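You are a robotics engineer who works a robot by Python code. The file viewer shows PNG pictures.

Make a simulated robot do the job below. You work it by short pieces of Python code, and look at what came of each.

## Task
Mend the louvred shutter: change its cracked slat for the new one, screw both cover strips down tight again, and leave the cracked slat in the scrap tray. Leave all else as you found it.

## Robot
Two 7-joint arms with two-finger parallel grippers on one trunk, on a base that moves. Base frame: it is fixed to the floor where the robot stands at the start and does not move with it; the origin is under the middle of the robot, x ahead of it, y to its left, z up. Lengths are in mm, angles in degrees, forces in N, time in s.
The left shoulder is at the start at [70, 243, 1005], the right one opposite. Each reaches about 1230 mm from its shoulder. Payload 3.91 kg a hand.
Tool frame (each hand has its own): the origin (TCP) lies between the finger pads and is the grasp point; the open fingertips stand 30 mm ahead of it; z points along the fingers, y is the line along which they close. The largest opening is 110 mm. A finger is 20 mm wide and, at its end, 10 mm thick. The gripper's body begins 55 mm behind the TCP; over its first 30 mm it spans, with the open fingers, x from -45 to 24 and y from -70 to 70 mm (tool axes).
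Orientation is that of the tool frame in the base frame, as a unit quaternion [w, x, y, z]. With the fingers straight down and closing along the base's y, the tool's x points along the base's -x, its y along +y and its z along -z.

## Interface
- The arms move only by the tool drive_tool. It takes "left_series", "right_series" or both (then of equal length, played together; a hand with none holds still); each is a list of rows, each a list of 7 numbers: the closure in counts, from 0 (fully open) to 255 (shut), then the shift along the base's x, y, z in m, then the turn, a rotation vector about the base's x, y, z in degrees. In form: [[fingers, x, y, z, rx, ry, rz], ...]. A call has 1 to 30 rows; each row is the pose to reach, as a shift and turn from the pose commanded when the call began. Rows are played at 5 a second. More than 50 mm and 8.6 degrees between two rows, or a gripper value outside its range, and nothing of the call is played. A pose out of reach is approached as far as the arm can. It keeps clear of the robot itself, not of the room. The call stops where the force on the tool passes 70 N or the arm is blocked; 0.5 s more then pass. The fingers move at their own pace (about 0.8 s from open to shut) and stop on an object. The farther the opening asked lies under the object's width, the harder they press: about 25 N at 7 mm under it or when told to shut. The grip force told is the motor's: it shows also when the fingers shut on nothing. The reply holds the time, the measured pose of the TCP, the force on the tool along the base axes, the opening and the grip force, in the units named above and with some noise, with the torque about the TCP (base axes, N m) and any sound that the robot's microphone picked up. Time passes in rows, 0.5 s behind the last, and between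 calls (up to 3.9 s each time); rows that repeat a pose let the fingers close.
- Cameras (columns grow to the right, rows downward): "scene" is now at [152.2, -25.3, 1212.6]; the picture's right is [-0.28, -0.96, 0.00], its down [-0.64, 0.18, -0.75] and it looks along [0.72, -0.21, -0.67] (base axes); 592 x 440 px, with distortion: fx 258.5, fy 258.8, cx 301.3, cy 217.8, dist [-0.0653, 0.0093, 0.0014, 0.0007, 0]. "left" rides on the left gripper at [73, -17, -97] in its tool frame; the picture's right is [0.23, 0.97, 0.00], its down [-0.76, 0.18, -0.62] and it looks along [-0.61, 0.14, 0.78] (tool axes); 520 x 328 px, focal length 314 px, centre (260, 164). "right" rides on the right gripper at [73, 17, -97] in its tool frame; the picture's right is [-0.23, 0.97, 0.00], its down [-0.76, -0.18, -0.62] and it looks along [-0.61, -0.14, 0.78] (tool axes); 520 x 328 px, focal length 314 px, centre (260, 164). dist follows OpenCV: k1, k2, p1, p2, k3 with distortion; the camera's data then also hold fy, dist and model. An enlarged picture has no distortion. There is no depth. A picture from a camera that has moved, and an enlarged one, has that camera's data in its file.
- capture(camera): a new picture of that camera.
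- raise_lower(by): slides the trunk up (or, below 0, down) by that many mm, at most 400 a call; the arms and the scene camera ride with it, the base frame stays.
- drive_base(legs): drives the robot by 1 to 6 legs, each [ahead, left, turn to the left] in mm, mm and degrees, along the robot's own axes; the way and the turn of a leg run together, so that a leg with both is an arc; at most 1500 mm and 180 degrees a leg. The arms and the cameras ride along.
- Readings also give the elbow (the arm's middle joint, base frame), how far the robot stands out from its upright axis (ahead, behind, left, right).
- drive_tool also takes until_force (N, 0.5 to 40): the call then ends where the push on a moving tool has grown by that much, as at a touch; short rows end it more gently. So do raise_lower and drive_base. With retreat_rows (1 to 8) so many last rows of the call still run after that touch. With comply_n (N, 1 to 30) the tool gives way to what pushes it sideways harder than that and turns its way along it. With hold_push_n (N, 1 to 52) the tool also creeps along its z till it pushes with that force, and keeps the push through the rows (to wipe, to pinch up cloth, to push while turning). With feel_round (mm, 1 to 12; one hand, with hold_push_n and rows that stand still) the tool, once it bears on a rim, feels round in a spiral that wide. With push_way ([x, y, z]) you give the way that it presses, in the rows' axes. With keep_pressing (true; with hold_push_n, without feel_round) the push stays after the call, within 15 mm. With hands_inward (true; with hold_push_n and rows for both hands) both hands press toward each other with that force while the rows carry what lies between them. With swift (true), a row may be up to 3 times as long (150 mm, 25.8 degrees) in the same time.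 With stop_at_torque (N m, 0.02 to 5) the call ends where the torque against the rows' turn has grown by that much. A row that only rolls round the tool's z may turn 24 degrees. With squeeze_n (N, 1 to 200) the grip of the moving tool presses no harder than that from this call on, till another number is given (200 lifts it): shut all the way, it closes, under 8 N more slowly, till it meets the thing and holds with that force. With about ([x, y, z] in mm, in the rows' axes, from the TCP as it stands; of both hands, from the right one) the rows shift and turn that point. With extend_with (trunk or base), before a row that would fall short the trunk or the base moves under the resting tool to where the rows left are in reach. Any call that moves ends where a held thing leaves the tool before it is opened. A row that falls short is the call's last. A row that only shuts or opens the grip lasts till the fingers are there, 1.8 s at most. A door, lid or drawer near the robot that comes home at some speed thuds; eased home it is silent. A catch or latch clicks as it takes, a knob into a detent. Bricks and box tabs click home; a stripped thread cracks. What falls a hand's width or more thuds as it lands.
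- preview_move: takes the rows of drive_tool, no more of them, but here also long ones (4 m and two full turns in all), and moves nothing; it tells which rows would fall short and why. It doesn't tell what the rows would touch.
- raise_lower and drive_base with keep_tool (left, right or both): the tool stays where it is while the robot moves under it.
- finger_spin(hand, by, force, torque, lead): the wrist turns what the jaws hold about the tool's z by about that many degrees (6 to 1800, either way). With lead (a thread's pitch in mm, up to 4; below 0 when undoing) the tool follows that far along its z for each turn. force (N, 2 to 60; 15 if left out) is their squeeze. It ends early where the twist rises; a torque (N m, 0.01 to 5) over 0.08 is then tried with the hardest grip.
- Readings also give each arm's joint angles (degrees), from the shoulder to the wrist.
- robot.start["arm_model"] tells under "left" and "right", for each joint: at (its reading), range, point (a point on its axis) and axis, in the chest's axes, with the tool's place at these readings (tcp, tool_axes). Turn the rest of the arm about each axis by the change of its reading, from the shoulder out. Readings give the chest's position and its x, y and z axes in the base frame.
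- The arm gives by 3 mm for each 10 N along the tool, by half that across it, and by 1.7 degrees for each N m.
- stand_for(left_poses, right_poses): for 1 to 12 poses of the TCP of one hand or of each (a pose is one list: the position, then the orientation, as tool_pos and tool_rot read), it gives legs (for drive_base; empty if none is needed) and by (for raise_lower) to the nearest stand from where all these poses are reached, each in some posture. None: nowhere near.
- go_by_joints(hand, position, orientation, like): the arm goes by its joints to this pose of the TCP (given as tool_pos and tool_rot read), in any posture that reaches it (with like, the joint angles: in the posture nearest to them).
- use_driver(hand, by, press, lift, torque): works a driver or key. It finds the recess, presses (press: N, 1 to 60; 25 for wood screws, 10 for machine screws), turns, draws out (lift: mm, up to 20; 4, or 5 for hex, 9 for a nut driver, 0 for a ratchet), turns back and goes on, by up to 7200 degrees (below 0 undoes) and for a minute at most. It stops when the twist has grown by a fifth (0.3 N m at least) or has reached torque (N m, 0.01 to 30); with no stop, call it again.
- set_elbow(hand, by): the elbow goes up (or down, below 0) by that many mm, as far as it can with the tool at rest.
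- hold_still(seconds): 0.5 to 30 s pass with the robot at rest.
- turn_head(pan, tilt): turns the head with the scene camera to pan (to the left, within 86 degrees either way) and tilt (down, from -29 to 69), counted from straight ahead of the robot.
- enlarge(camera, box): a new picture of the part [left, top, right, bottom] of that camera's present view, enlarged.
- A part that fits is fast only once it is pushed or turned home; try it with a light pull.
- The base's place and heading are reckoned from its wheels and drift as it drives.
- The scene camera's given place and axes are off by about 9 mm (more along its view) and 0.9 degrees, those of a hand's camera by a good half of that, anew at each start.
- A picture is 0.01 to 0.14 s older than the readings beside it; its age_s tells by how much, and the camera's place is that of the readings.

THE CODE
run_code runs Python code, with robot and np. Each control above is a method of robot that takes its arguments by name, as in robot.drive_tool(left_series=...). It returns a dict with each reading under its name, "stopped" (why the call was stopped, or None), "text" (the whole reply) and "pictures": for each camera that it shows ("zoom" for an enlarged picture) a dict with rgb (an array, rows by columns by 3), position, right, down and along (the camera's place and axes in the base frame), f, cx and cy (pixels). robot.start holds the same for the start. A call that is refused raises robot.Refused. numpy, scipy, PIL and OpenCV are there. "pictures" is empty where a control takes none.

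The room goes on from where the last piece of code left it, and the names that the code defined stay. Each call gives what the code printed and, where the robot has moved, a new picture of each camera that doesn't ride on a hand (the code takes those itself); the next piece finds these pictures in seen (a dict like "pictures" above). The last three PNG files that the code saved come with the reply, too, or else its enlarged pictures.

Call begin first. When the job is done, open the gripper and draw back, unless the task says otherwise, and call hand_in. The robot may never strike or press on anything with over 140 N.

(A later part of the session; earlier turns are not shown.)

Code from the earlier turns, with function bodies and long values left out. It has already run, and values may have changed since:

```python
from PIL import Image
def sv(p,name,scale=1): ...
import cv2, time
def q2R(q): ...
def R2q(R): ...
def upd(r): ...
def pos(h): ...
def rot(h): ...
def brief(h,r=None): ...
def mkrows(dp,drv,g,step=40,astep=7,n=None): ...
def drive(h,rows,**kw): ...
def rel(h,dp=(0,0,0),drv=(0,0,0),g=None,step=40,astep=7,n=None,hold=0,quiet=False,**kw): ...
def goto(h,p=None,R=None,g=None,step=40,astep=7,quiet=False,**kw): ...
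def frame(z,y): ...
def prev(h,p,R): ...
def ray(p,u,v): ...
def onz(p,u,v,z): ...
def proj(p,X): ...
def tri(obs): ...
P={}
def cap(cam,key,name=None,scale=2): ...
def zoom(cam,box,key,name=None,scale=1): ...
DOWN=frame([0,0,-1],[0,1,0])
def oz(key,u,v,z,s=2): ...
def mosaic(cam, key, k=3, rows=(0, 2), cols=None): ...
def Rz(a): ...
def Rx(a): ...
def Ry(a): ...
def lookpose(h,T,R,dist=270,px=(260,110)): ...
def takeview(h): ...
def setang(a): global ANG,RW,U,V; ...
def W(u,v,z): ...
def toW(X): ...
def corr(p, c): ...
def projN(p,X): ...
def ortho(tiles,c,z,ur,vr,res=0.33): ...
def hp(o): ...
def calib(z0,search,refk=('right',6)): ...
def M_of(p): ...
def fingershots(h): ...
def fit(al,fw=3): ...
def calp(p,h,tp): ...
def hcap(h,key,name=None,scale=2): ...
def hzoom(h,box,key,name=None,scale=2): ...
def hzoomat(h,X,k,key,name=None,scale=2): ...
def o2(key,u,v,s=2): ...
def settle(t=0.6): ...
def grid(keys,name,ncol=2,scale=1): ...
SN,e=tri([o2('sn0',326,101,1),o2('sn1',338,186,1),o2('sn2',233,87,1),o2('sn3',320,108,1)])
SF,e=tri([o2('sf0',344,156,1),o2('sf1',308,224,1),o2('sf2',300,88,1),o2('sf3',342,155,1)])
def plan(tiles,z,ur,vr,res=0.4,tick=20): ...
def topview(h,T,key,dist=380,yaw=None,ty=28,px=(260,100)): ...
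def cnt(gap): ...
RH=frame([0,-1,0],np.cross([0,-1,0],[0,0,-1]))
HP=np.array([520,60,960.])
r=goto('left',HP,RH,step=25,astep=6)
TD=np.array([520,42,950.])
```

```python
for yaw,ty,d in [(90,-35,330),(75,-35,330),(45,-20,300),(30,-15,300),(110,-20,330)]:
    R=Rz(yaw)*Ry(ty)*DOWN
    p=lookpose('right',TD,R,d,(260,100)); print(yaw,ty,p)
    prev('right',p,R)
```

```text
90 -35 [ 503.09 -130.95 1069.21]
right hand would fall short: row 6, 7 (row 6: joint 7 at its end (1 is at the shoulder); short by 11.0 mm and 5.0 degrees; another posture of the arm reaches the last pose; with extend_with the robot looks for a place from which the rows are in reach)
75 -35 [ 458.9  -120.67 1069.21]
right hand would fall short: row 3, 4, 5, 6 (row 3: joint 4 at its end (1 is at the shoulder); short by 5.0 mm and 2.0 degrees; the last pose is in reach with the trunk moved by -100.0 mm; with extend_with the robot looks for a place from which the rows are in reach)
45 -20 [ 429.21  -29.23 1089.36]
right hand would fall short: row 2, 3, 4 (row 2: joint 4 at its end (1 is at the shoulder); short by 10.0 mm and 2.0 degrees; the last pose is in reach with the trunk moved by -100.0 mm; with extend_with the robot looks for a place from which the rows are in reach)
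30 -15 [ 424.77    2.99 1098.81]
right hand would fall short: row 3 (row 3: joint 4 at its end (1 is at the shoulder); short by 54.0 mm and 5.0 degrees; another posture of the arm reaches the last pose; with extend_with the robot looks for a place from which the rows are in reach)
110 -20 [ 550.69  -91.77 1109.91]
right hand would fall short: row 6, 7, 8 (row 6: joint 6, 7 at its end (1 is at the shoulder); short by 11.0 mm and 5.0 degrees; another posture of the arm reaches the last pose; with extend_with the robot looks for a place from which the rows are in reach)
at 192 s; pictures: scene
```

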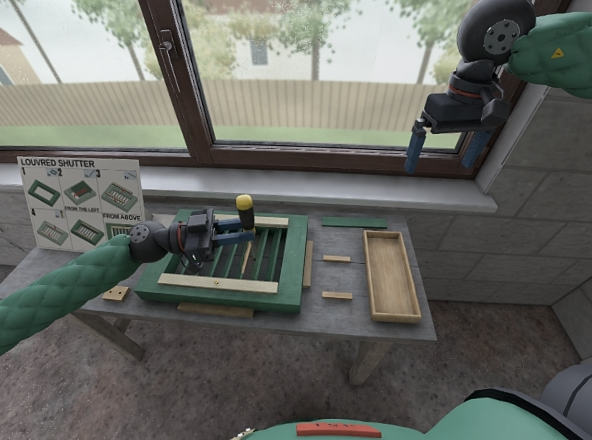

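```python
HP=np.array([620,40,960.])
r=goto('left',HP,RH,step=25); print(r['left_joint angles'],r['left_elbow'])
TD=HP+[0,-18,-10]
for i,(yaw,ty,d) in enumerate([(70,-35,340),(20,-22,300)]):
    R=Rz(yaw)*Ry(ty)*DOWN
    p=lookpose('right',TD,R,d,(260,100)); print(yaw,ty,p)
    t=prev('right',p,R)
    if 'every row' not in t['text']: continue
    r=goto('right',p,R); settle()
    hzoomat('right',TD,1.5,'hv%d'%i,'ab'[i]+'.png')
```

```text
left t 194.1 pos [621.4, 38.8, 959.1] z [0.004, -1.0, -0.006] y [1.0, 0.004, -0.002] F [-0.6, 0.4, -1.7] T [0.04, 0.0, -0.01] gap 26.6 gf 25.5 stop None
[40.9, 49.9, -54.2, 121.0, 135.1, -32.6, -70.5] [329.1, 637.2, 894.6]
70 -35 [ 541.   -142.59 1073.97]
every row is in reach
right t 198.9 pos [538.9, -141.3, 1073.4] z [0.201, 0.532, -0.822] y [-0.934, 0.357, 0.002] F [0.8, 0.2, 0.2] T [0.02, -0.01, -0.02] gap 109.7 gf 0.0 stop None
20 -22 [ 503.11   -5.83 1085.28]
every row is in reach
right t 201.7 pos [504.1, -5.5, 1086.6] z [0.354, 0.137, -0.925] y [-0.355, 0.935, 0.002] F [-0.5, 0.2, -0.3] T [0.01, 0.04, -0.03] gap 109.7 gf 0.1 stop None
at 202 s; pictures: scene, a.png, b.png
```

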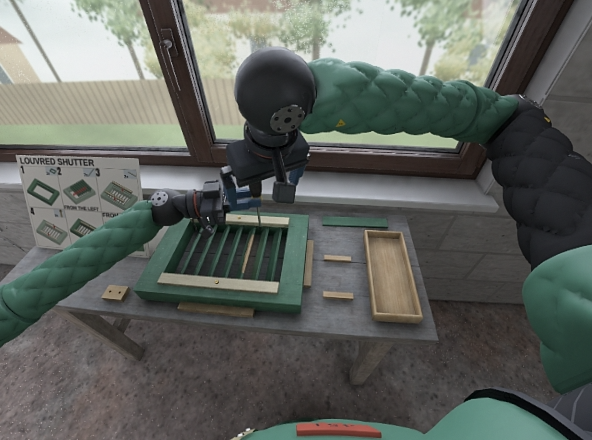

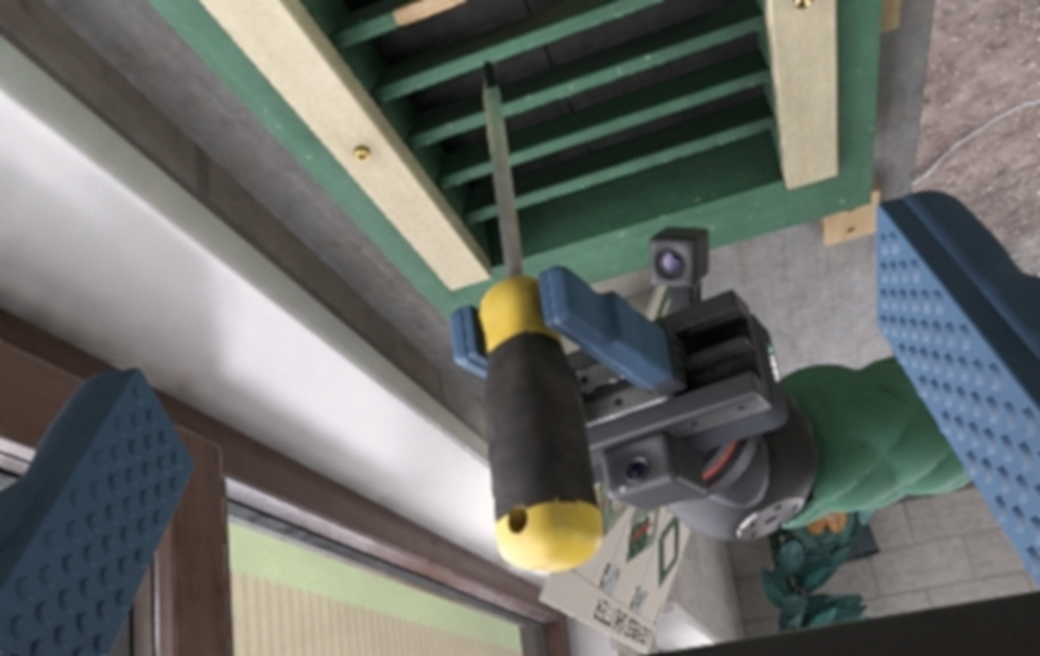

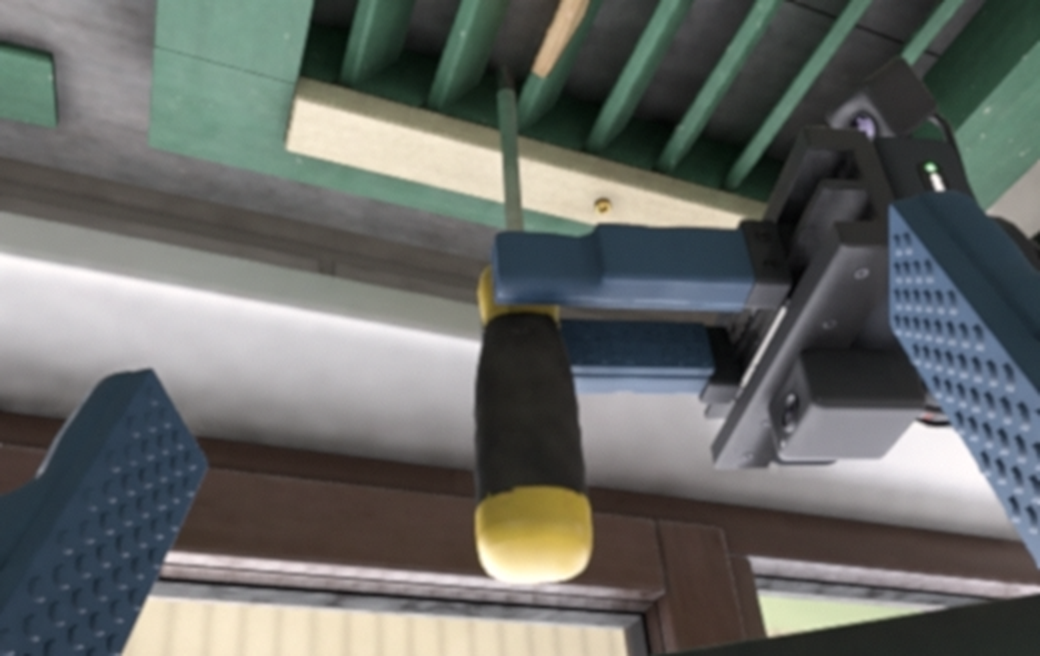

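```python
def planeof(key,a,b,s=2):
    o,d1=ray(*o2(key,*a,s)); _,d2=ray(*o2(key,*b,s)); n=np.cross(d1,d2); n/=np.linalg.norm(n); return n,n@o
def line_at(planes,z):
    A=np.array([p[0][:2] for p in planes]); b=np.array([p[1]-p[0][2]*z for p in planes]); return np.r_[np.linalg.lstsq(A,b,rcond=None)[0],z]
pl=[planeof('hv0',(490,86),(549,522)),planeof('hv1',(506,88),(533.5,520))]
for z in (845,960,1010,1050): print(line_at(pl,z))
print(tri([o2('hv0',490,86),o2('hv1',506,88)]),tri([o2('hv0',488,62),o2('hv1',504,64)]))
print(tri([o2('hv0',362,153),o2('hv1',603,207)]),SF)
settle(); brief('left'); print(hcap('left','t')['toolp'])
```

```text
[620.5   25.45 845.  ]
[620.44  21.45 960.  ]
[ 620.41   19.71 1010.  ]
[ 620.39   18.32 1050.  ]
(array([620.7 ,  25.12, 855.04]), [0.28, 0.28]) (array([619.69,  25.19, 843.56]), [0.15, 0.15])
(array([740.27,  95.9 , 782.17]), [0.74, 0.74]) [741.24  96.05 781.49]
left t 202.9 pos [619.9, 41.8, 959.3] z [0.002, -1.0, -0.004] y [1.0, 0.002, -0.002] F [0.3, 0.1, -0.9] T [0.01, -0.02, -0.02] gap 26.6 gf 25.5 stop None
[619.92  41.56 959.6 ]
at 203 s; pictures: scene
```

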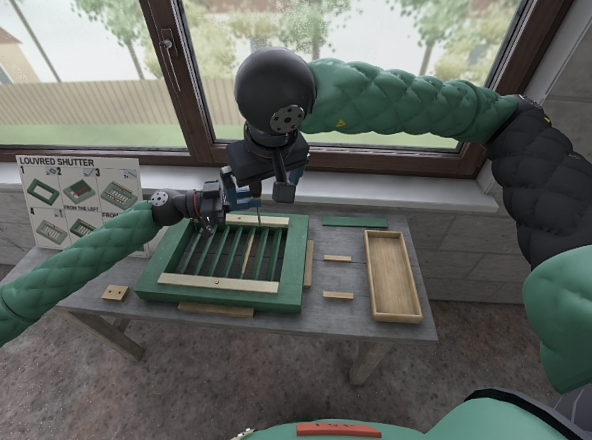

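```python
zd=np.array([0.0,0.035,-1]); zd/=np.linalg.norm(zd); RG=frame(zd,[0,1,0])
GP=np.array([620.4,19.8,1006.5])
r=goto('right',[540,5,1120],RG,g=cnt(56))
r=goto('right',GP-zd*95,RG,step=20); print(r['right_joint angles'])
settle(); brief('left'); brief('right')
p=hcap('right','t'); print(p['toolp'],hcap('left','t2')['toolp'])
p=hzoomat('right',GP-zd*0,2,'t')
def overlay(key,pts,name,scale=2,lines=None):
    p=P[key]; im=cv2.resize(p['rgb'],None,fx=scale,fy=scale,interpolation=cv2.INTER_CUBIC)
    for X in pts:
        c=proj(p,X)*scale-0.5; cv2.drawMarker(im,(int(round(c[0])),int(round(c[1]))),(255,0,0),cv2.MARKER_CROSS,8,1)
    for a,b in (lines or []):
        a=proj(p,a)*scale-0.5; b=proj(p,b)*scale-0.5
        cv2.line(im,tuple(int(round(x*16)) for x in a),tuple(int(round(x*16)) for x in b),(255,0,0),1,cv2.LINE_AA,4)
    Image.fromarray(im).save(name)
overlay('t',[p['toolp']+p['toolR'].apply([0,y,z]) for z in (60,90,120,150,200,258) for y in (-17,0,17)],'a.png')
```

```text
right t 204.4 pos [538.9, 5.8, 1119.2] z [-0.004, 0.036, -0.999] y [0.0, 0.999, 0.036] F [0.0, -0.6, 0.1] T [-0.01, -0.03, -0.02] gap 55.8 gf 0.1 stop None
right t 205.9 pos [623.1, 17.1, 1101.9] z [0.002, 0.034, -0.999] y [-0.002, 0.999, 0.034] F [-0.3, 0.5, 0.5] T [-0.03, 0.01, -0.01] gap 55.8 gf 0.0 stop None
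[91.3, 29.4, -75.9, 116.8, -82.8, 100.6, -92.0]
left t 206.5 pos [620.0, 41.9, 959.3] z [0.002, -1.0, -0.004] y [1.0, 0.002, -0.002] F [0.4, 0.0, -0.8] T [0.01, 0.01, 0.01] gap 26.6 gf 24.8 stop None
right t 206.5 pos [623.2, 17.4, 1101.8] z [0.004, 0.034, -0.999] y [-0.002, 0.999, 0.034] F [0.1, -1.0, -1.1] T [0.0, 0.02, -0.01] gap 55.8 gf 0.2 stop None
[ 622.2    16.09 1101.74] [620.02  41.67 959.61]
at 206 s; pictures: scene, a.png
```

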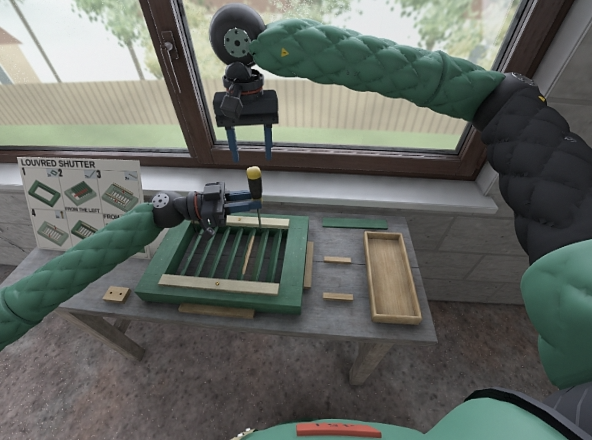

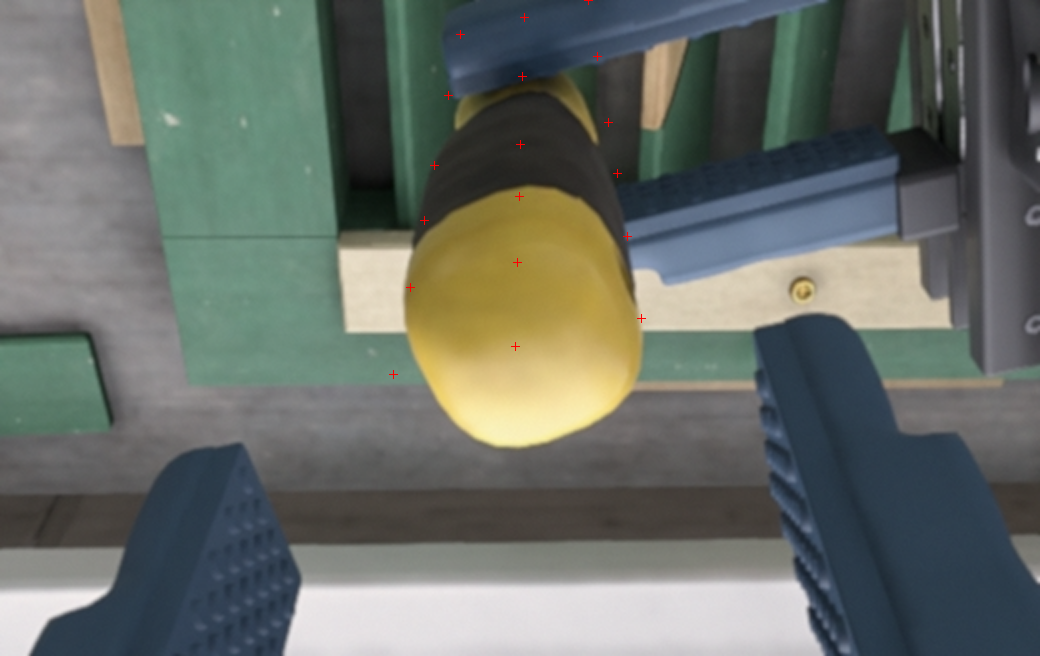

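```python
r=goto('right',GP-zd*20,RG,step=10,until_force=5)
r=goto('right',GP,RG,step=10,until_force=5)
settle(); brief('left'); brief('right')
p=hcap('right','t','a.png'); print(p['toolp'],hcap('left','t2')['toolp'])
zoom('scene',[190,120,320,240],'t3','b.png',1.5)
```

```text
right t 210.0 pos [618.5, 17.4, 1026.7] z [0.004, 0.034, -0.999] y [-0.002, 0.999, 0.034] F [-0.2, -0.4, -0.1] T [0.01, -0.02, 0.03] gap 55.8 gf 0.0 stop None
right t 211.2 pos [619.9, 18.5, 1006.3] z [-0.008, 0.032, -0.999] y [-0.002, 0.999, 0.032] F [0.5, -0.5, 0.0] T [0.02, -0.03, 0.03] gap 55.8 gf 0.1 stop None
left t 211.8 pos [619.9, 41.8, 959.3] z [0.002, -1.0, -0.004] y [1.0, 0.002, -0.002] F [-0.8, -0.8, -0.3] T [0.02, 0.01, 0.0] gap 26.6 gf 25.3 stop None
right t 211.8 pos [619.9, 18.6, 1005.9] z [-0.008, 0.032, -0.999] y [-0.002, 0.999, 0.032] F [-0.9, -0.3, -0.2] T [0.0, -0.04, -0.01] gap 55.8 gf 0.1 stop None
[ 620.6    17.82 1006.03] [619.92  41.61 959.6 ]
at 212 s; pictures: scene, a.png, b.png
```

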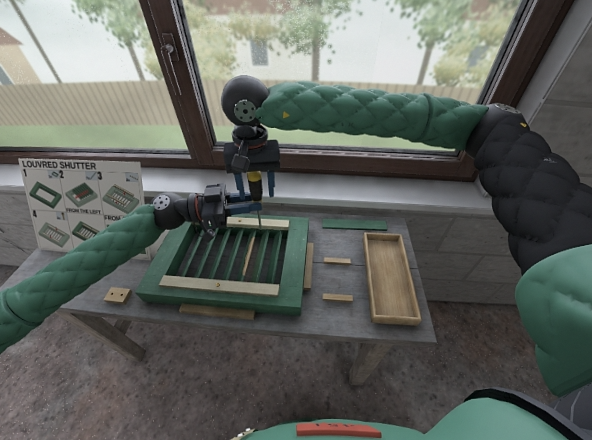

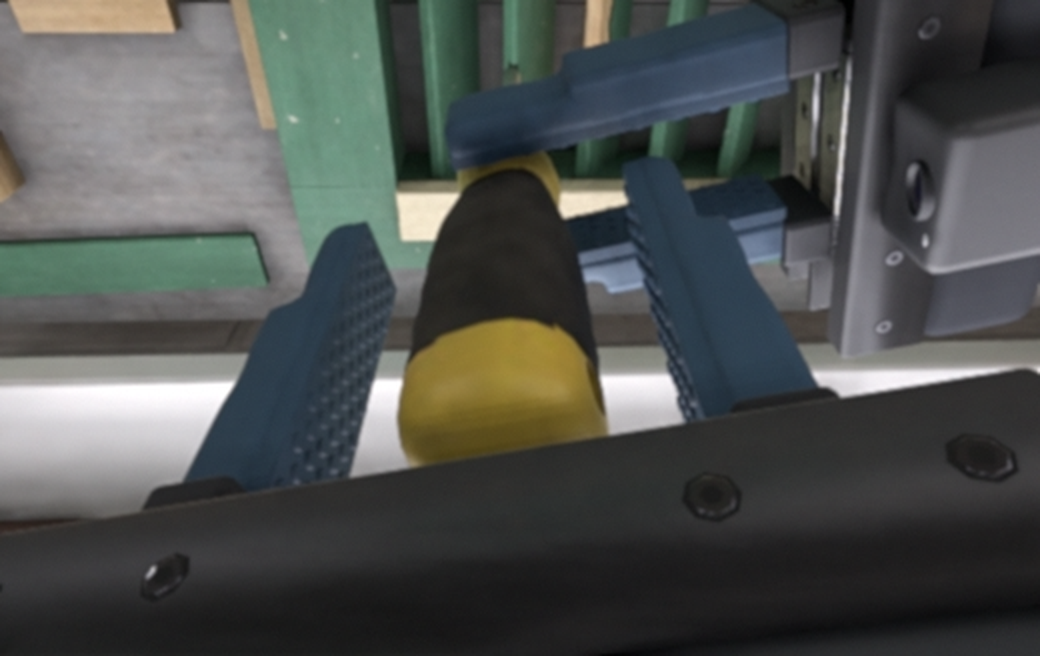

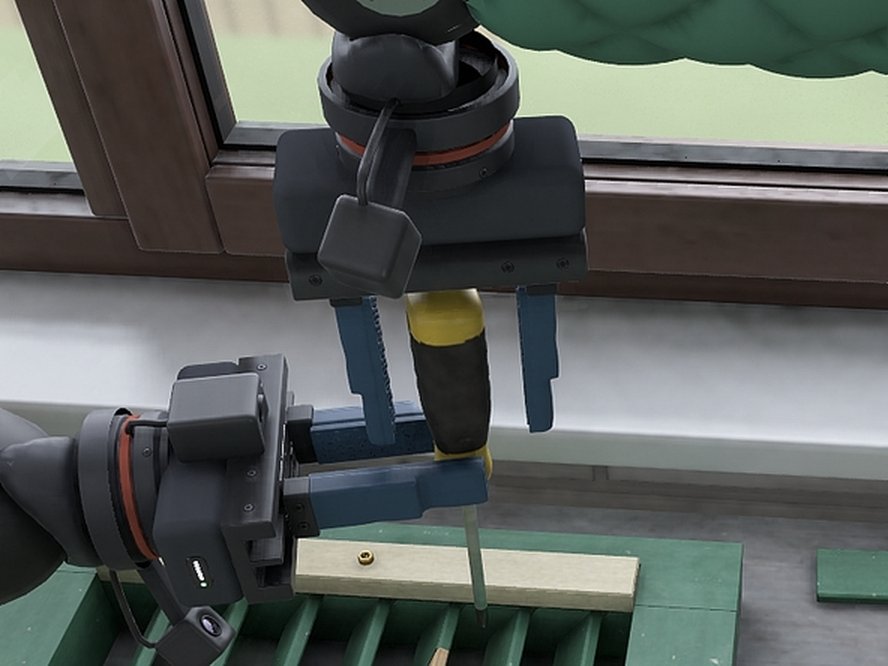

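```python
r=rel('right',[0,1.3,0],g=cnt(40),n=1,hold=2)
r=rel('right',g=255,n=1,hold=5); brief('left')
HAND=(pos('left').copy(),rot('left'),pos('right').copy(),rot('right'))
assert 25<r['right_finger_gap']<38
r=rel('left',g=cnt(56),n=1,hold=3); brief('right')
r=rel('left',[0,90,0],step=20)
settle(); brief('right')
hcap('right','t','a.png')
zoom('scene',[190,120,320,240],'t3','b.png',1.5)
```

```text
right t 212.5 pos [619.9, 21.6, 1005.3] z [-0.008, 0.032, -0.999] y [-0.002, 0.999, 0.032] F [-0.4, 0.0, -0.5] T [0.02, 0.0, 0.0] gap 40.0 gf 0.0 stop None
right t 214.1 pos [619.8, 21.5, 1005.0] z [-0.008, 0.04, -0.999] y [-0.002, 0.999, 0.04] F [-0.1, 0.1, 1.4] T [-0.04, 0.03, -0.03] gap 28.8 gf 25.0 stop None
left t 214.1 pos [619.9, 41.8, 959.3] z [0.006, -1.0, -0.004] y [1.0, 0.006, -0.002] F [0.3, -0.7, -1.1] T [0.03, 0.0, 0.02] gap 26.6 gf 25.2 stop None
left t 216.1 pos [621.0, 39.4, 959.5] z [0.004, -1.0, -0.004] y [1.0, 0.004, -0.004] F [0.1, 0.4, -0.4] T [-0.03, 0.03, 0.01] gap 56.2 gf 0.1 stop None
right t 216.1 pos [620.8, 21.0, 1005.5] z [-0.008, 0.04, -0.999] y [-0.002, 0.999, 0.04] F [0.0, 0.7, -0.5] T [0.01, -0.02, 0.01] gap 28.8 gf 24.9 stop None
left t 217.6 pos [620.9, 130.2, 960.2] z [0.003, -1.0, -0.003] y [1.0, 0.003, -0.003] F [0.6, 0.0, -0.9] T [-0.02, -0.03, -0.05] gap 56.2 gf 0.1 stop None
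right t 218.2 pos [620.7, 21.2, 1005.5] z [-0.008, 0.04, -0.999] y [-0.002, 0.999, 0.04] F [-0.7, -0.2, -0.5] T [-0.02, 0.02, -0.02] gap 28.8 gf 24.6 stop None
at 218 s; pictures: scene, a.png, b.png
```

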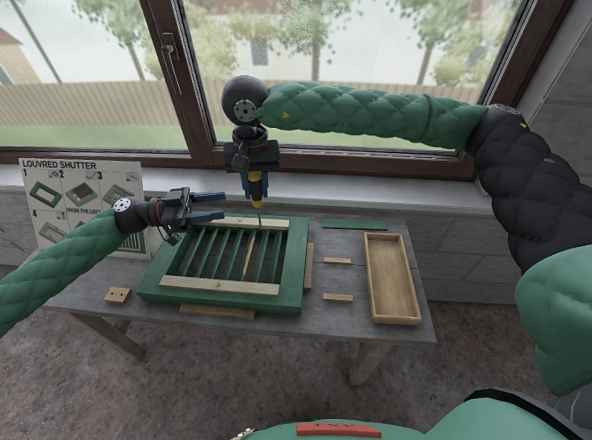

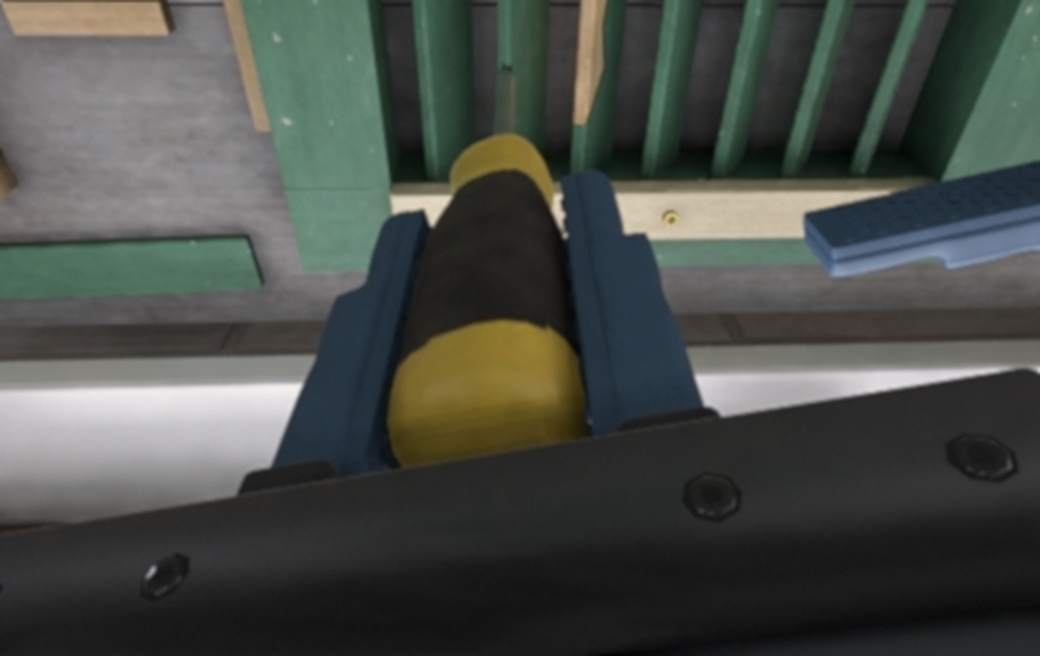

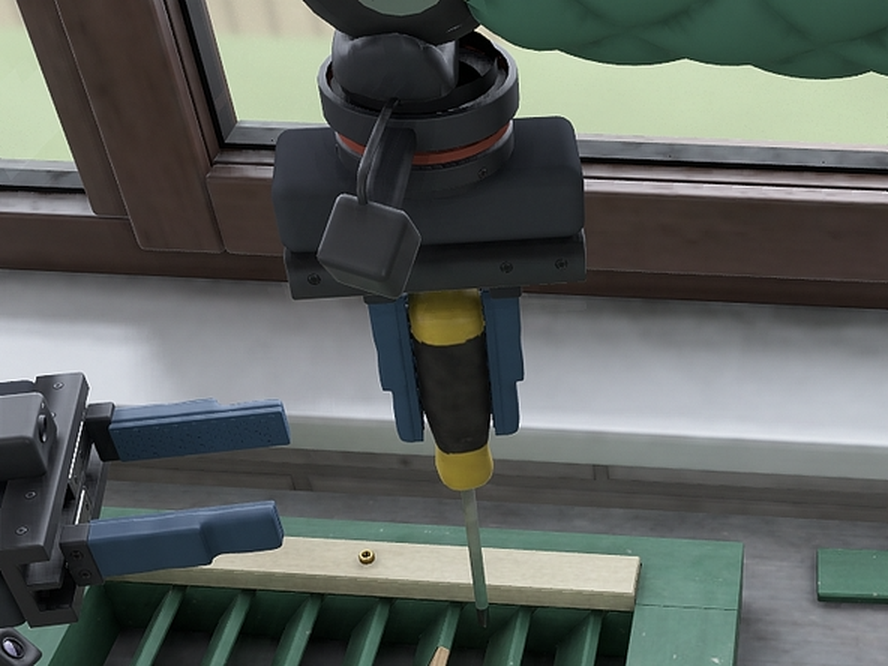

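```python
r=goto('left',[600,300,1000],RH,g=0)
RO=Rz(-100)*Ry(-28)*DOWN
pO=lookpose('left',SN+[0,0,15],RO,300,(260,90)); print(pO)
prev('left',pO,RO)
r=goto('left',pO,RO); print(r['left_joint angles'],r['left_elbow'])
RD=Rz(0)*DOWN
r=goto('right',SN+[0,0,162+25],RD,step=25); print(r['right_joint angles'])
settle()
hzoomat('left',SN+[0,0,25],3,'tl','a.png'); hzoomat('right',SN+[0,0,15],4,'tr','b.png')
```

```text
left t 219.6 pos [599.2, 301.8, 1000.6] z [0.004, -1.0, -0.004] y [1.0, 0.004, 0.0] F [0.0, -0.1, 0.2] T [-0.02, -0.01, 0.0] gap 109.9 gf 0.1 stop None
[526.3  278.99 926.88]
every row is in reach
left t 221.9 pos [526.9, 277.3, 925.4] z [-0.084, -0.465, -0.881] y [0.984, -0.177, -0.001] F [-0.1, 0.8, 0.2] T [0.0, -0.03, 0.01] gap 109.9 gf 0.1 stop None
[32.9, 68.4, -35.2, 133.0, 96.2, -82.1, -45.9] [216.9, 732.8, 1005.4]
right t 223.7 pos [516.5, 151.1, 969.6] z [0.006, -0.004, -1.0] y [0.0, 1.0, -0.004] F [-0.4, 0.4, 0.1] T [-0.04, -0.02, 0.0] gap 28.8 gf 25.0 stop None
[83.2, 14.4, -84.8, 120.1, -94.7, 96.4, -74.9]
at 224 s; pictures: scene, a.png, b.png
```

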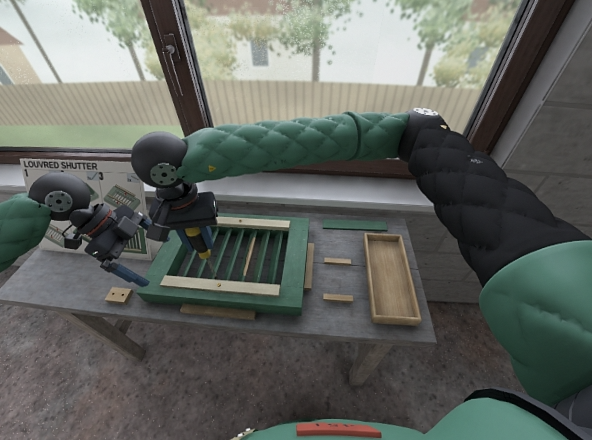

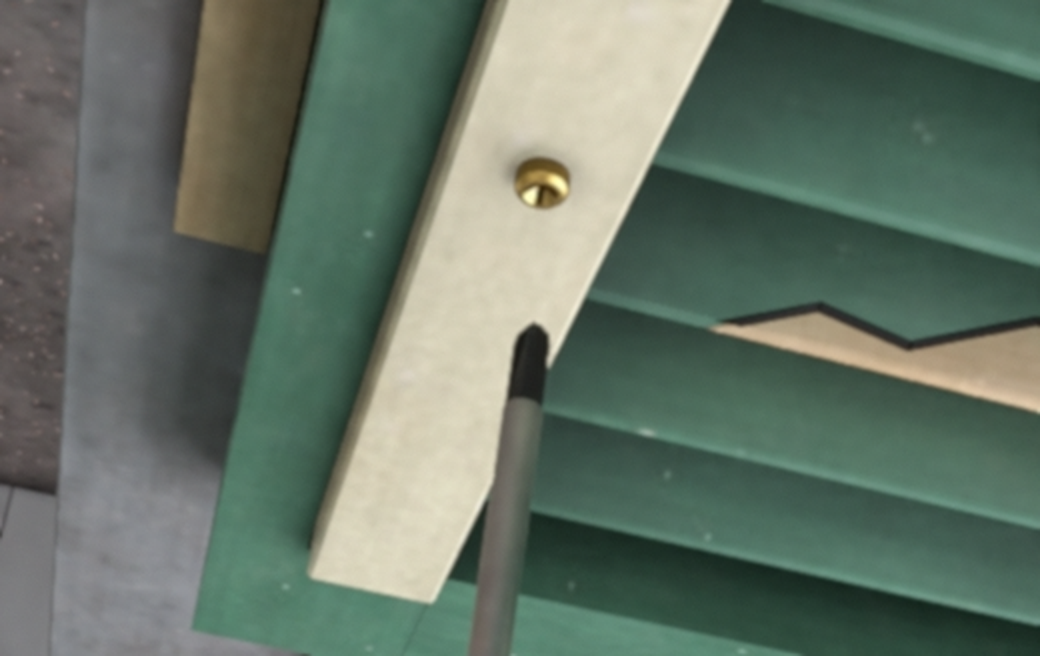

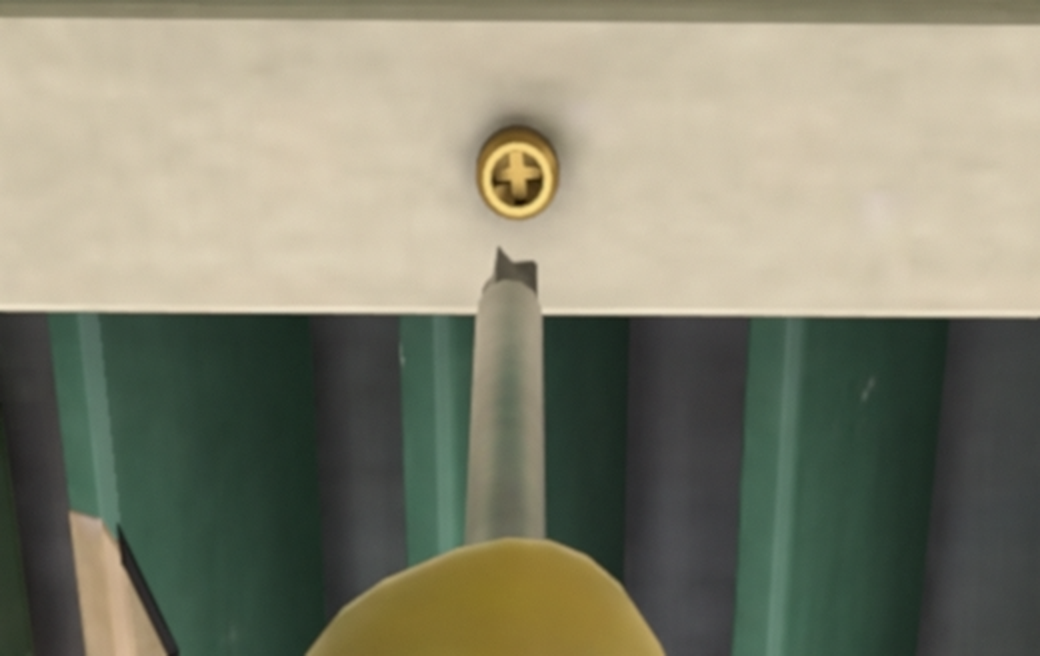

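```python
def hitplane(key,u,v,pl,s=2):
    o,d=ray(*o2(key,u,v,s)); n,c=pl; return o+d*(c-n@o)/(n@d)
plr=planeof('tr',(510.5,310),(506,535))
tipw=hitplane('tl',535,322,plr); up=hitplane('tl',491,650,plr)
sw,e=tri([o2('tl',542,192),o2('tr',517,179)])
print('tip',tipw,'up',up,'screw',sw,e,SN)
pr=P['tr']; TIP=pr['toolR'].inv().apply(tipw-pr['toolp']); print('tip in tool',TIP,pr['toolR'].inv().apply(up-pr['toolp']),pr['toolp'])
```

```text
tip [518.23 149.73 805.19] up [517.88 150.08 862.82] screw [516.64 150.48 780.39] [0.13, 0.13] [516.03 151.23 782.42]
tip in tool [ -2.18  -0.87 165.46] [ -1.95  -0.67 107.83] [515.71 151.03 970.65]
at 224 s; pictures: none, as the robot has not moved
```

```python
r=rel('left',[5,50,10])
r=rel('right',sw-tipw+[0,0,6.5],step=6,hold=1)
settle()
def lookscrew(Sx,name='a.png'):
    hzoomat('left',Sx+[0,0,6],6,'tl'); hzoomat('right',Sx+[0,0,6],6,'tr'); grid(['tl','tr'],name,scale=1)
    pr=P['tr']; t=pr['toolp']+pr['toolR'].apply(TIP); print('tip by pose',t,'rel screw',t-Sx)
lookscrew(SN)
```

```text
left t 225.1 pos [532.2, 328.5, 937.1] z [-0.084, -0.465, -0.882] y [0.984, -0.179, -0.0] F [-0.5, 0.9, -0.3] T [0.0, -0.02, -0.02] gap 109.9 gf 0.2 stop None
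right t 226.4 pos [513.8, 151.5, 951.1] z [0.004, -0.004, -1.0] y [-0.002, 1.0, -0.004] F [0.7, -0.8, 0.6] T [0.01, 0.0, 0.01] gap 28.8 gf 25.1 stop None
tip by pose [516.1  149.81 786.55] rel screw [ 0.07 -1.42  4.14]
at 227 s; pictures: scene, a.png
```

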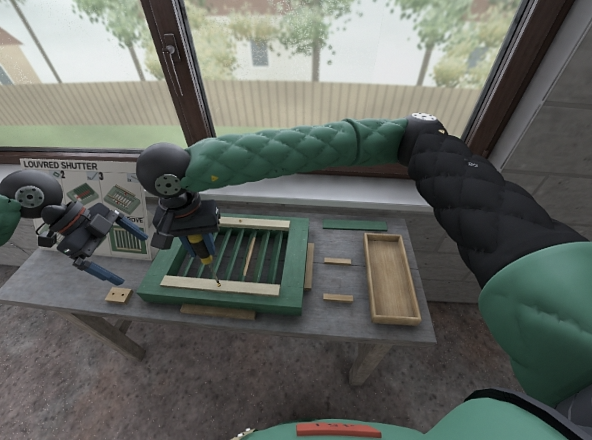

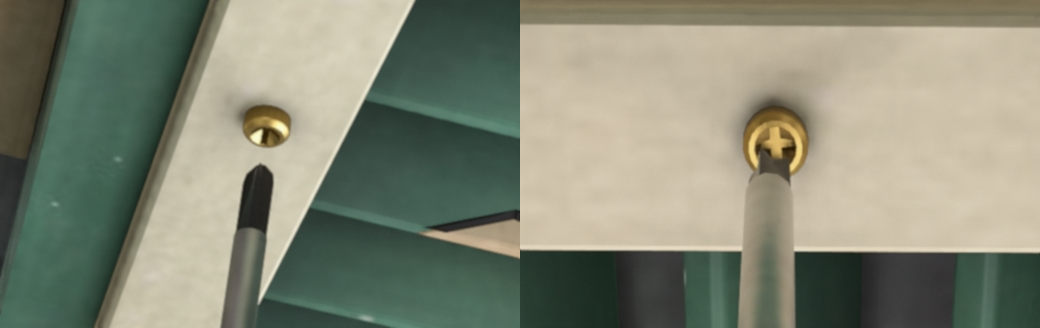

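```python
r=upd(robot.use_driver(hand='right',by=-720,press=15,lift=4)); print(r['text'])
settle(); lookscrew(SN)
```

```text
t: 290.7
left_tool_pos: [532.6, 328.1, 935.7]
left_tool_rot: [0.156, 0.744, 0.622, -0.187]
left_wrist_force: [0.1, -0.4, -0.4]
left_torque: [0.0, 0.01, 0.02]
left_finger_gap: 109.9
left_grasp_force: 0.1
left_joint angles: [31.0, 74.2, -32.3, 130.8, 101.1, -80.9, -52.1]
left_elbow: [182.3, 758.7, 1041.4]
right_tool_pos: [515.8, 152.4, 947.8]
right_tool_rot: [-0.006, -0.399, 0.917, -0.004]
right_wrist_force: [0.7, -0.7, -0.8]
right_torque: [0.0, -0.02, -0.01]
right_finger_gap: 28.8
right_grasp_force: 25.2
right_joint angles: [88.3, 14.4, -91.4, 119.5, -92.2, 89.7, -121.9]
right_elbow: [602.3, -339.4, 1151.1]
trunk travel left (down, up): [-614.0, 326.0]
robot x, y, heading: [-2.5, -1.3, -0.1]
stands out: [687.0, 270.0, 856.0, 411.0]
chest position: [8.0, 4.8, 1168.2]
chest axes: [[1.0, 0.0, -0.0079], [0.0, 1.0, -0.004], [0.0079, 0.004, 1.0]]
head pan, tilt: [-10.0, 44.9]
turned: -718.0
tip by pose [516.41 149.7  783.07] rel screw [ 0.39 -1.53  0.65]
at 291 s; pictures: scene, a.png
```

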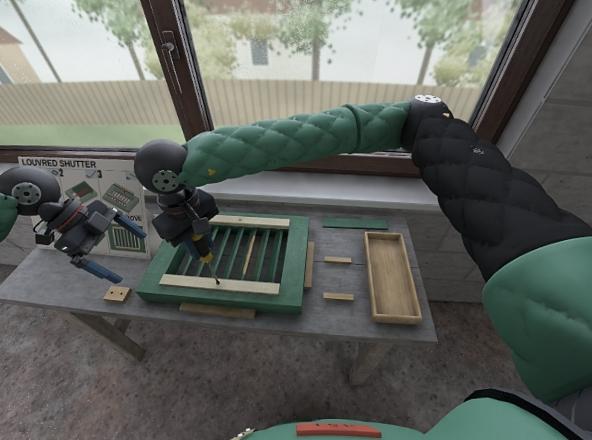

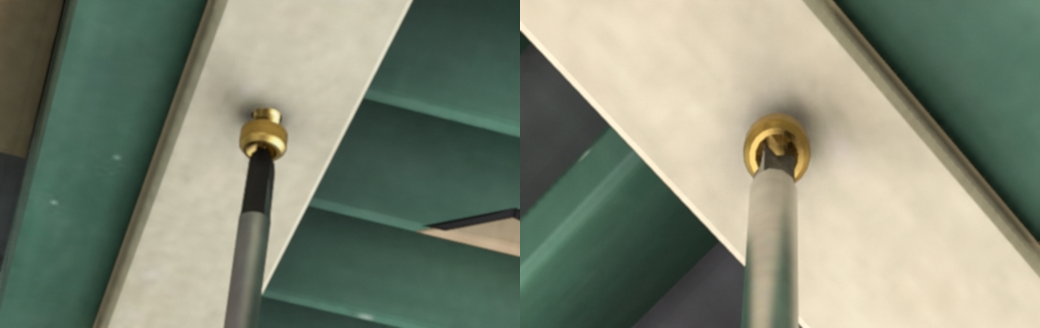

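```python
def short(r):
    t=r['text'].split('\n'); print([l for l in t if not any(l.startswith(k) for k in ('left_','trunk','robot x','stands','chest','head pan','right_elbow'))])
P['tl_a']=P['tl']
r=upd(robot.use_driver(hand='right',by=-1080,press=15,lift=4)); short(r)
settle(); lookscrew(SN+[0,0,4])
```

```text
['t: 349.3', 'right_tool_pos: [516.7, 150.1, 956.2]', 'right_tool_rot: [-0.01, -0.498, 0.867, -0.004]', 'right_wrist_force: [-0.8, 0.2, -1.8]', 'right_torque: [0.0, 0.02, 0.01]', 'right_finger_gap: 28.8', 'right_grasp_force: 25.0', 'right_joint angles: [88.6, 14.5, -90.0, 119.4, -90.8, 90.9, -134.8]', 'turned: -939.0']
tip by pose [515.39 149.07 791.23] rel screw [-0.64 -2.16  4.81]
at 350 s; pictures: scene, a.png
```

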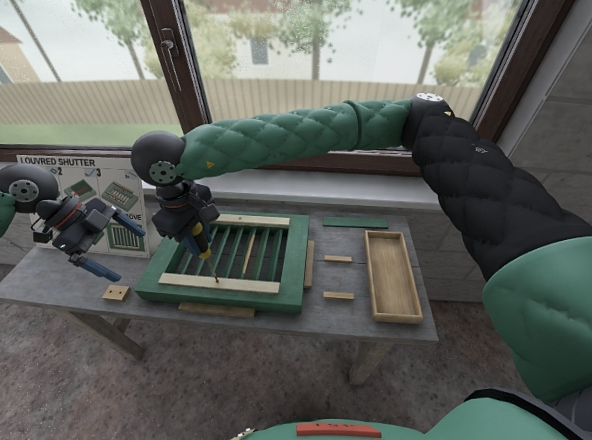

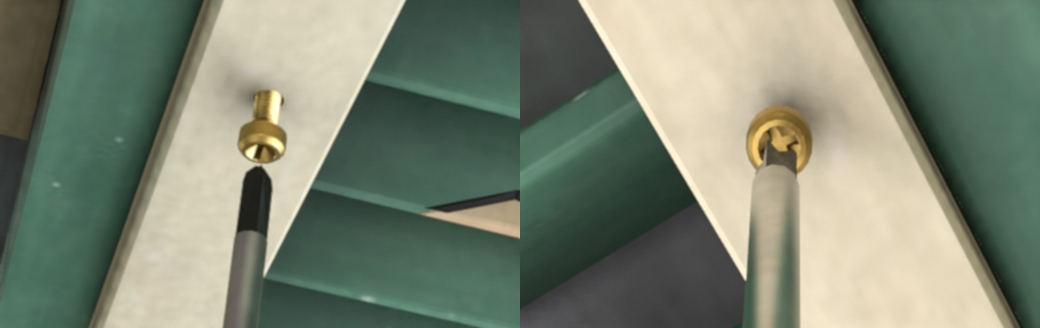

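```python
def zonaxis(key,u,v,Sx,s=1):
    o,d=ray(*o2(key,u,v,s)); t=((Sx[:2]-o[:2])@d[:2])/(d[:2]@d[:2]); return o+d*t
print(zonaxis('tl',261,150,SN),zonaxis('tl',268,100,SN),zonaxis('tl_a',262,149,SN),zonaxis('tl_a',266,117,SN))
r=upd(robot.use_driver(hand='right',by=-720,press=10,lift=4)); short(r)
settle(); lookscrew(SN+[0,0,8])
```

```text
[516.12 151.22 789.54] [516.18 151.22 778.21] [516.29 151.21 785.28] [516.24 151.22 778.01]
['t: 387.8', 'right_tool_pos: [516.5, 152.7, 951.8]', 'right_tool_rot: [-0.008, -0.277, 0.961, -0.003]', 'right_wrist_force: [-0.2, 0.0, -1.0]', 'right_torque: [0.06, -0.01, -0.03]', 'right_finger_gap: 28.8', 'right_grasp_force: 24.6', 'right_joint angles: [86.8, 14.5, -88.7, 119.5, -92.0, 92.3, -107.2]', 'turned: -719.0']
tip by pose [516.28 150.19 786.66] rel screw [ 0.26 -1.04 -3.75]
at 388 s; pictures: scene, a.png
```

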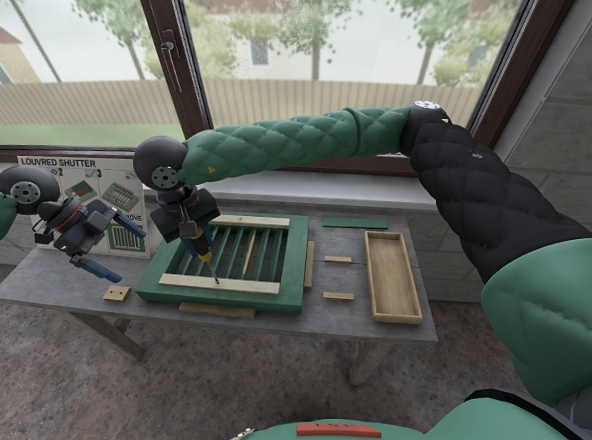

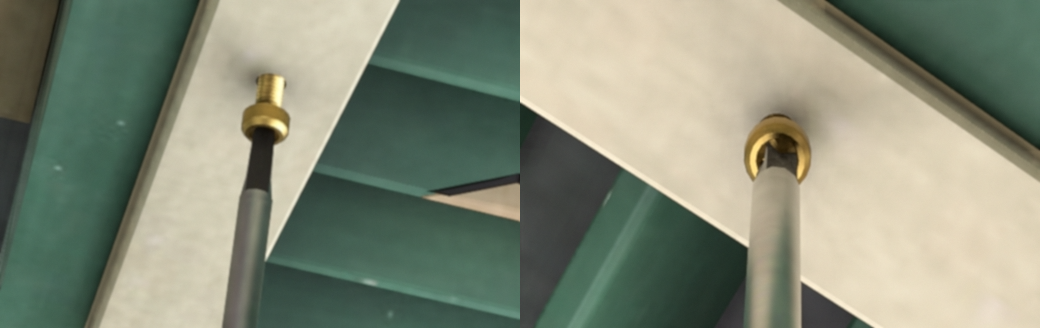

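```python
print(zonaxis('tl',265,131,SN))
r=rel('right',[0,0,8],step=4); r=rel('right',[0,0,30],step=15)
settle(); hzoomat('left',SN+[0,0,6],6,'n_out')
r=goto('right',SF-RD.apply(TIP)+[0,0,40],RD,step=25); print(r['right_joint angles'])
RO2=Rz(-68)*Ry(-28)*DOWN
pO2=lookpose('left',SF+[0,0,10],RO2,350,(260,90)); print(pO2)
r=goto('left',pO2,RO2); print(r['left_joint angles'],r['left_elbow'])
r=goto('right',SF-RD.apply(TIP)+[0,0,7],RD,step=8,hold=1)
settle(); lookscrew(SF); grid(['tl','tr','n_out'],'a.png')
```

```text
[516.56 151.19 788.96]
right t 389.1 pos [516.3, 152.6, 960.1] z [-0.014, -0.01, -1.0] y [-0.534, 0.846, -0.001] F [-0.5, 0.0, -0.6] T [-0.04, -0.02, 0.03] gap 28.8 gf 25.1 stop None
right t 389.9 pos [514.4, 153.0, 990.5] z [-0.014, -0.01, -1.0] y [-0.534, 0.846, -0.001] F [0.7, -0.3, 0.4] T [0.0, -0.03, 0.01] gap 28.8 gf 24.7 stop None
right t 393.4 pos [740.4, 95.6, 986.7] z [-0.004, 0.0, -1.0] y [0.002, 1.0, -0.0] F [1.2, -0.4, -1.5] T [0.01, 0.0, -0.02] gap 28.8 gf 25.1 stop None
[87.2, 19.4, -84.2, 97.7, -92.2, 94.8, -101.8]
[662.92 244.74 951.09]
left t 394.9 pos [661.8, 244.2, 950.3] z [0.173, -0.437, -0.883] y [0.927, 0.375, -0.004] F [0.1, 0.5, -0.1] T [0.03, -0.02, 0.0] gap 109.9 gf 0.2 stop None
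[44.3, 56.6, -38.8, 123.9, 82.1, -83.6, -13.6] [312.2, 680.2, 958.6]
right t 396.4 pos [740.2, 97.6, 953.9] z [0.002, -0.002, -1.0] y [0.002, 1.0, -0.002] F [-0.4, -0.4, -0.9] T [-0.01, -0.01, 0.0] gap 28.8 gf 24.7 stop None
tip by pose [742.43  95.75 788.97] rel screw [ 1.19 -0.3   7.48]
at 397 s; pictures: scene, a.png
```

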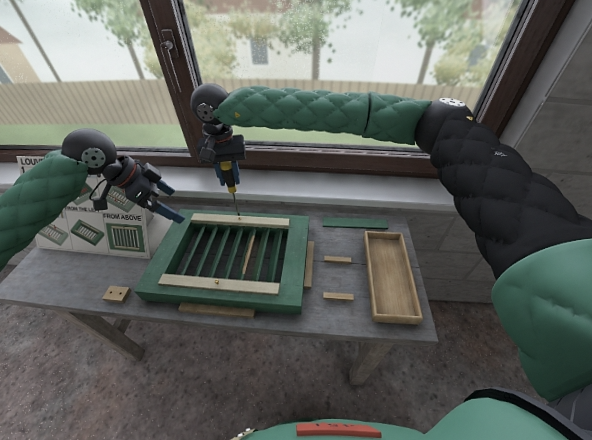

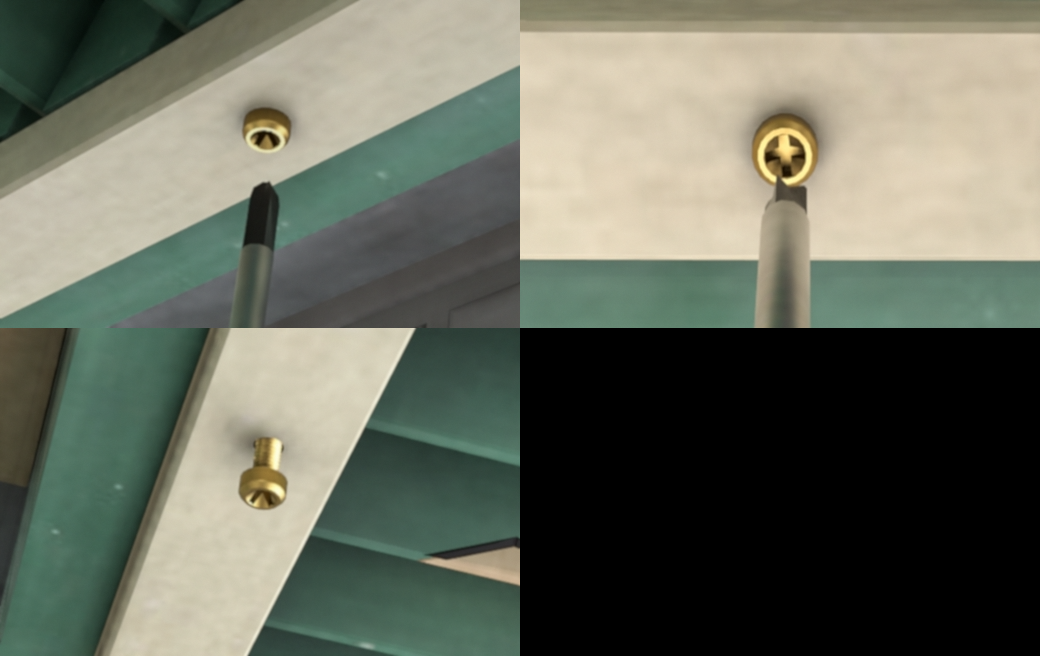

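```python
def offset(tipL,scrL,scrR,shaftR):
    plr=planeof('tr',*shaftR,s=1); tw=hitplane('tl',*tipL,plr,s=1); sw,e=tri([o2('tl',*scrL,1),o2('tr',*scrR,1)])
    pr=P['tr']; print('tip',tw,'screw',sw,e,'tip-screw',tw-sw,'in tool',pr['toolR'].inv().apply(tw-pr['toolp'])); return tw-sw
d=offset((264,181),(265,140),(264,156),((265,220),(262.5,325)))
r=rel('right',[-d[0],-d[1],6-d[2]],n=1,hold=1)
for i in range(2):
    r=upd(robot.use_driver(hand='right',by=-900,press=15,lift=4)); short(r)
    if r['stopped']: break
settle(); lookscrew(SF+[0,0,6])
```

```text
tip [742.48  96.64 791.62] screw [741.67  96.51 782.58] [0.01, 0.01] tip-screw [0.81 0.13 9.03] in tool [ -2.23   0.02 162.82]
right t 397.5 pos [739.3, 97.2, 951.4] z [0.002, -0.002, -1.0] y [0.002, 1.0, -0.002] F [-0.2, 0.7, -1.6] T [0.03, -0.01, 0.01] gap 28.8 gf 25.0 stop None
['t: 459.5', 'right_tool_pos: [740.4, 96.7, 954.1]', 'right_tool_rot: [-0.009, -0.205, 0.979, -0.001]', 'right_wrist_force: [-0.6, -0.3, -1.1]', 'right_torque: [-0.01, 0.02, 0.0]', 'right_finger_gap: 28.8', 'right_grasp_force: 24.6', 'right_joint angles: [86.5, 19.3, -86.9, 97.4, -92.8, 92.6, -125.6]', 'turned: -879.0']
['t: 507.1', 'right_tool_pos: [739.4, 95.3, 951.5]', 'right_tool_rot: [-0.012, 0.081, 0.997, 0.004]', 'right_wrist_force: [0.6, -0.1, -1.4]', 'right_torque: [0.02, 0.02, 0.0]', 'right_finger_gap: 28.9', 'right_grasp_force: 24.9', 'right_joint angles: [85.8, 19.6, -86.8, 97.4, -92.8, 91.8, -93.1]', 'turned: -899.0']
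tip by pose [738.06  95.   787.14] rel screw [-3.18 -1.05 -0.35]
at 508 s; pictures: scene, a.png
```

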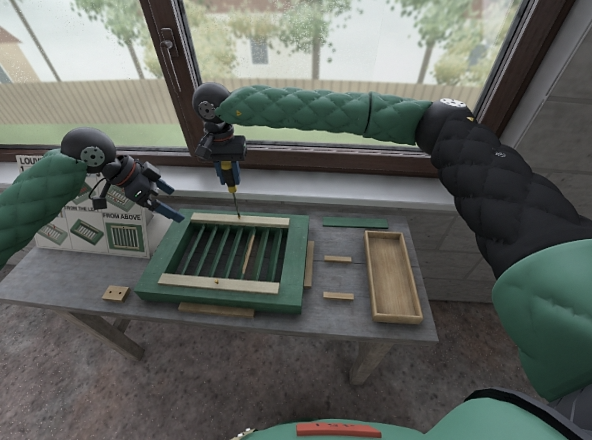

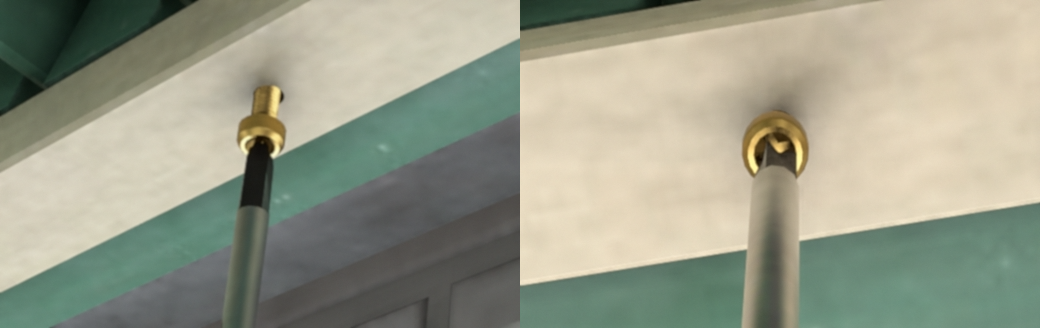

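```python
print(zonaxis('tl',260,143,SF))
r=rel('right',[0,0,8],step=4); r=rel('right',[0,0,50],step=15)
settle(); hzoomat('left',SF+[0,0,6],6,'f_out','c.png',1)
r=goto('right',[620,-200,1100],DOWN)
r=goto('right',[470,-560,1120],DOWN); print(r['right_joint angles'],r['right_elbow'])
topview('left',W(530,-80,730),'tv3',dist=400,ty=22)
topview('left',W(690,-80,730),'tv4',dist=400,ty=12)
Image.fromarray(plan(P['tv3'],732,(360,680),(-300,100))).save('a.png')
Image.fromarray(plan(P['tv4'],726,(560,830),(-300,100))).save('b.png')
```

```text
[741.23  96.04 789.19]
right t 508.5 pos [740.7, 96.4, 959.8] z [-0.021, 0.01, -1.0] y [0.161, 0.987, 0.006] F [-0.3, -0.5, -0.5] T [-0.02, 0.02, -0.01] gap 28.8 gf 25.5 stop None
right t 509.9 pos [739.1, 95.3, 1010.2] z [-0.021, 0.01, -1.0] y [0.161, 0.987, 0.006] F [0.6, 0.7, -0.7] T [-0.01, -0.01, 0.01] gap 28.8 gf 25.2 stop None
right t 512.7 pos [621.0, -200.3, 1098.1] z [0.0, 0.002, -1.0] y [0.002, 1.0, 0.002] F [-0.1, -0.8, -1.1] T [-0.03, 0.01, -0.01] gap 29.1 gf 24.7 stop None
right t 515.8 pos [469.8, -560.5, 1121.5] z [-0.002, 0.002, -1.0] y [0.004, 1.0, 0.002] F [0.8, 0.0, -0.9] T [0.0, -0.01, 0.01] gap 28.8 gf 25.3 stop None
[87.7, 97.0, -67.5, 127.3, -77.2, 105.7, -147.6] [39.4, -781.7, 1173.2]
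left t 519.5 pos [489.2, -227.0, 1008.6] z [-0.371, 0.088, -0.925] y [0.236, 0.972, -0.002] F [-0.4, -0.9, 0.7] T [-0.05, 0.03, 0.01] gap 109.9 gf 0.1 stop None
left t 521.7 pos [598.3, -253.1, 1006.4] z [-0.196, 0.053, -0.979] y [0.236, 0.972, 0.006] F [-1.3, -0.4, -0.8] T [0.0, 0.01, 0.0] gap 109.9 gf 0.0 stop None
at 522 s; pictures: scene, c.png, a.png, b.png
```

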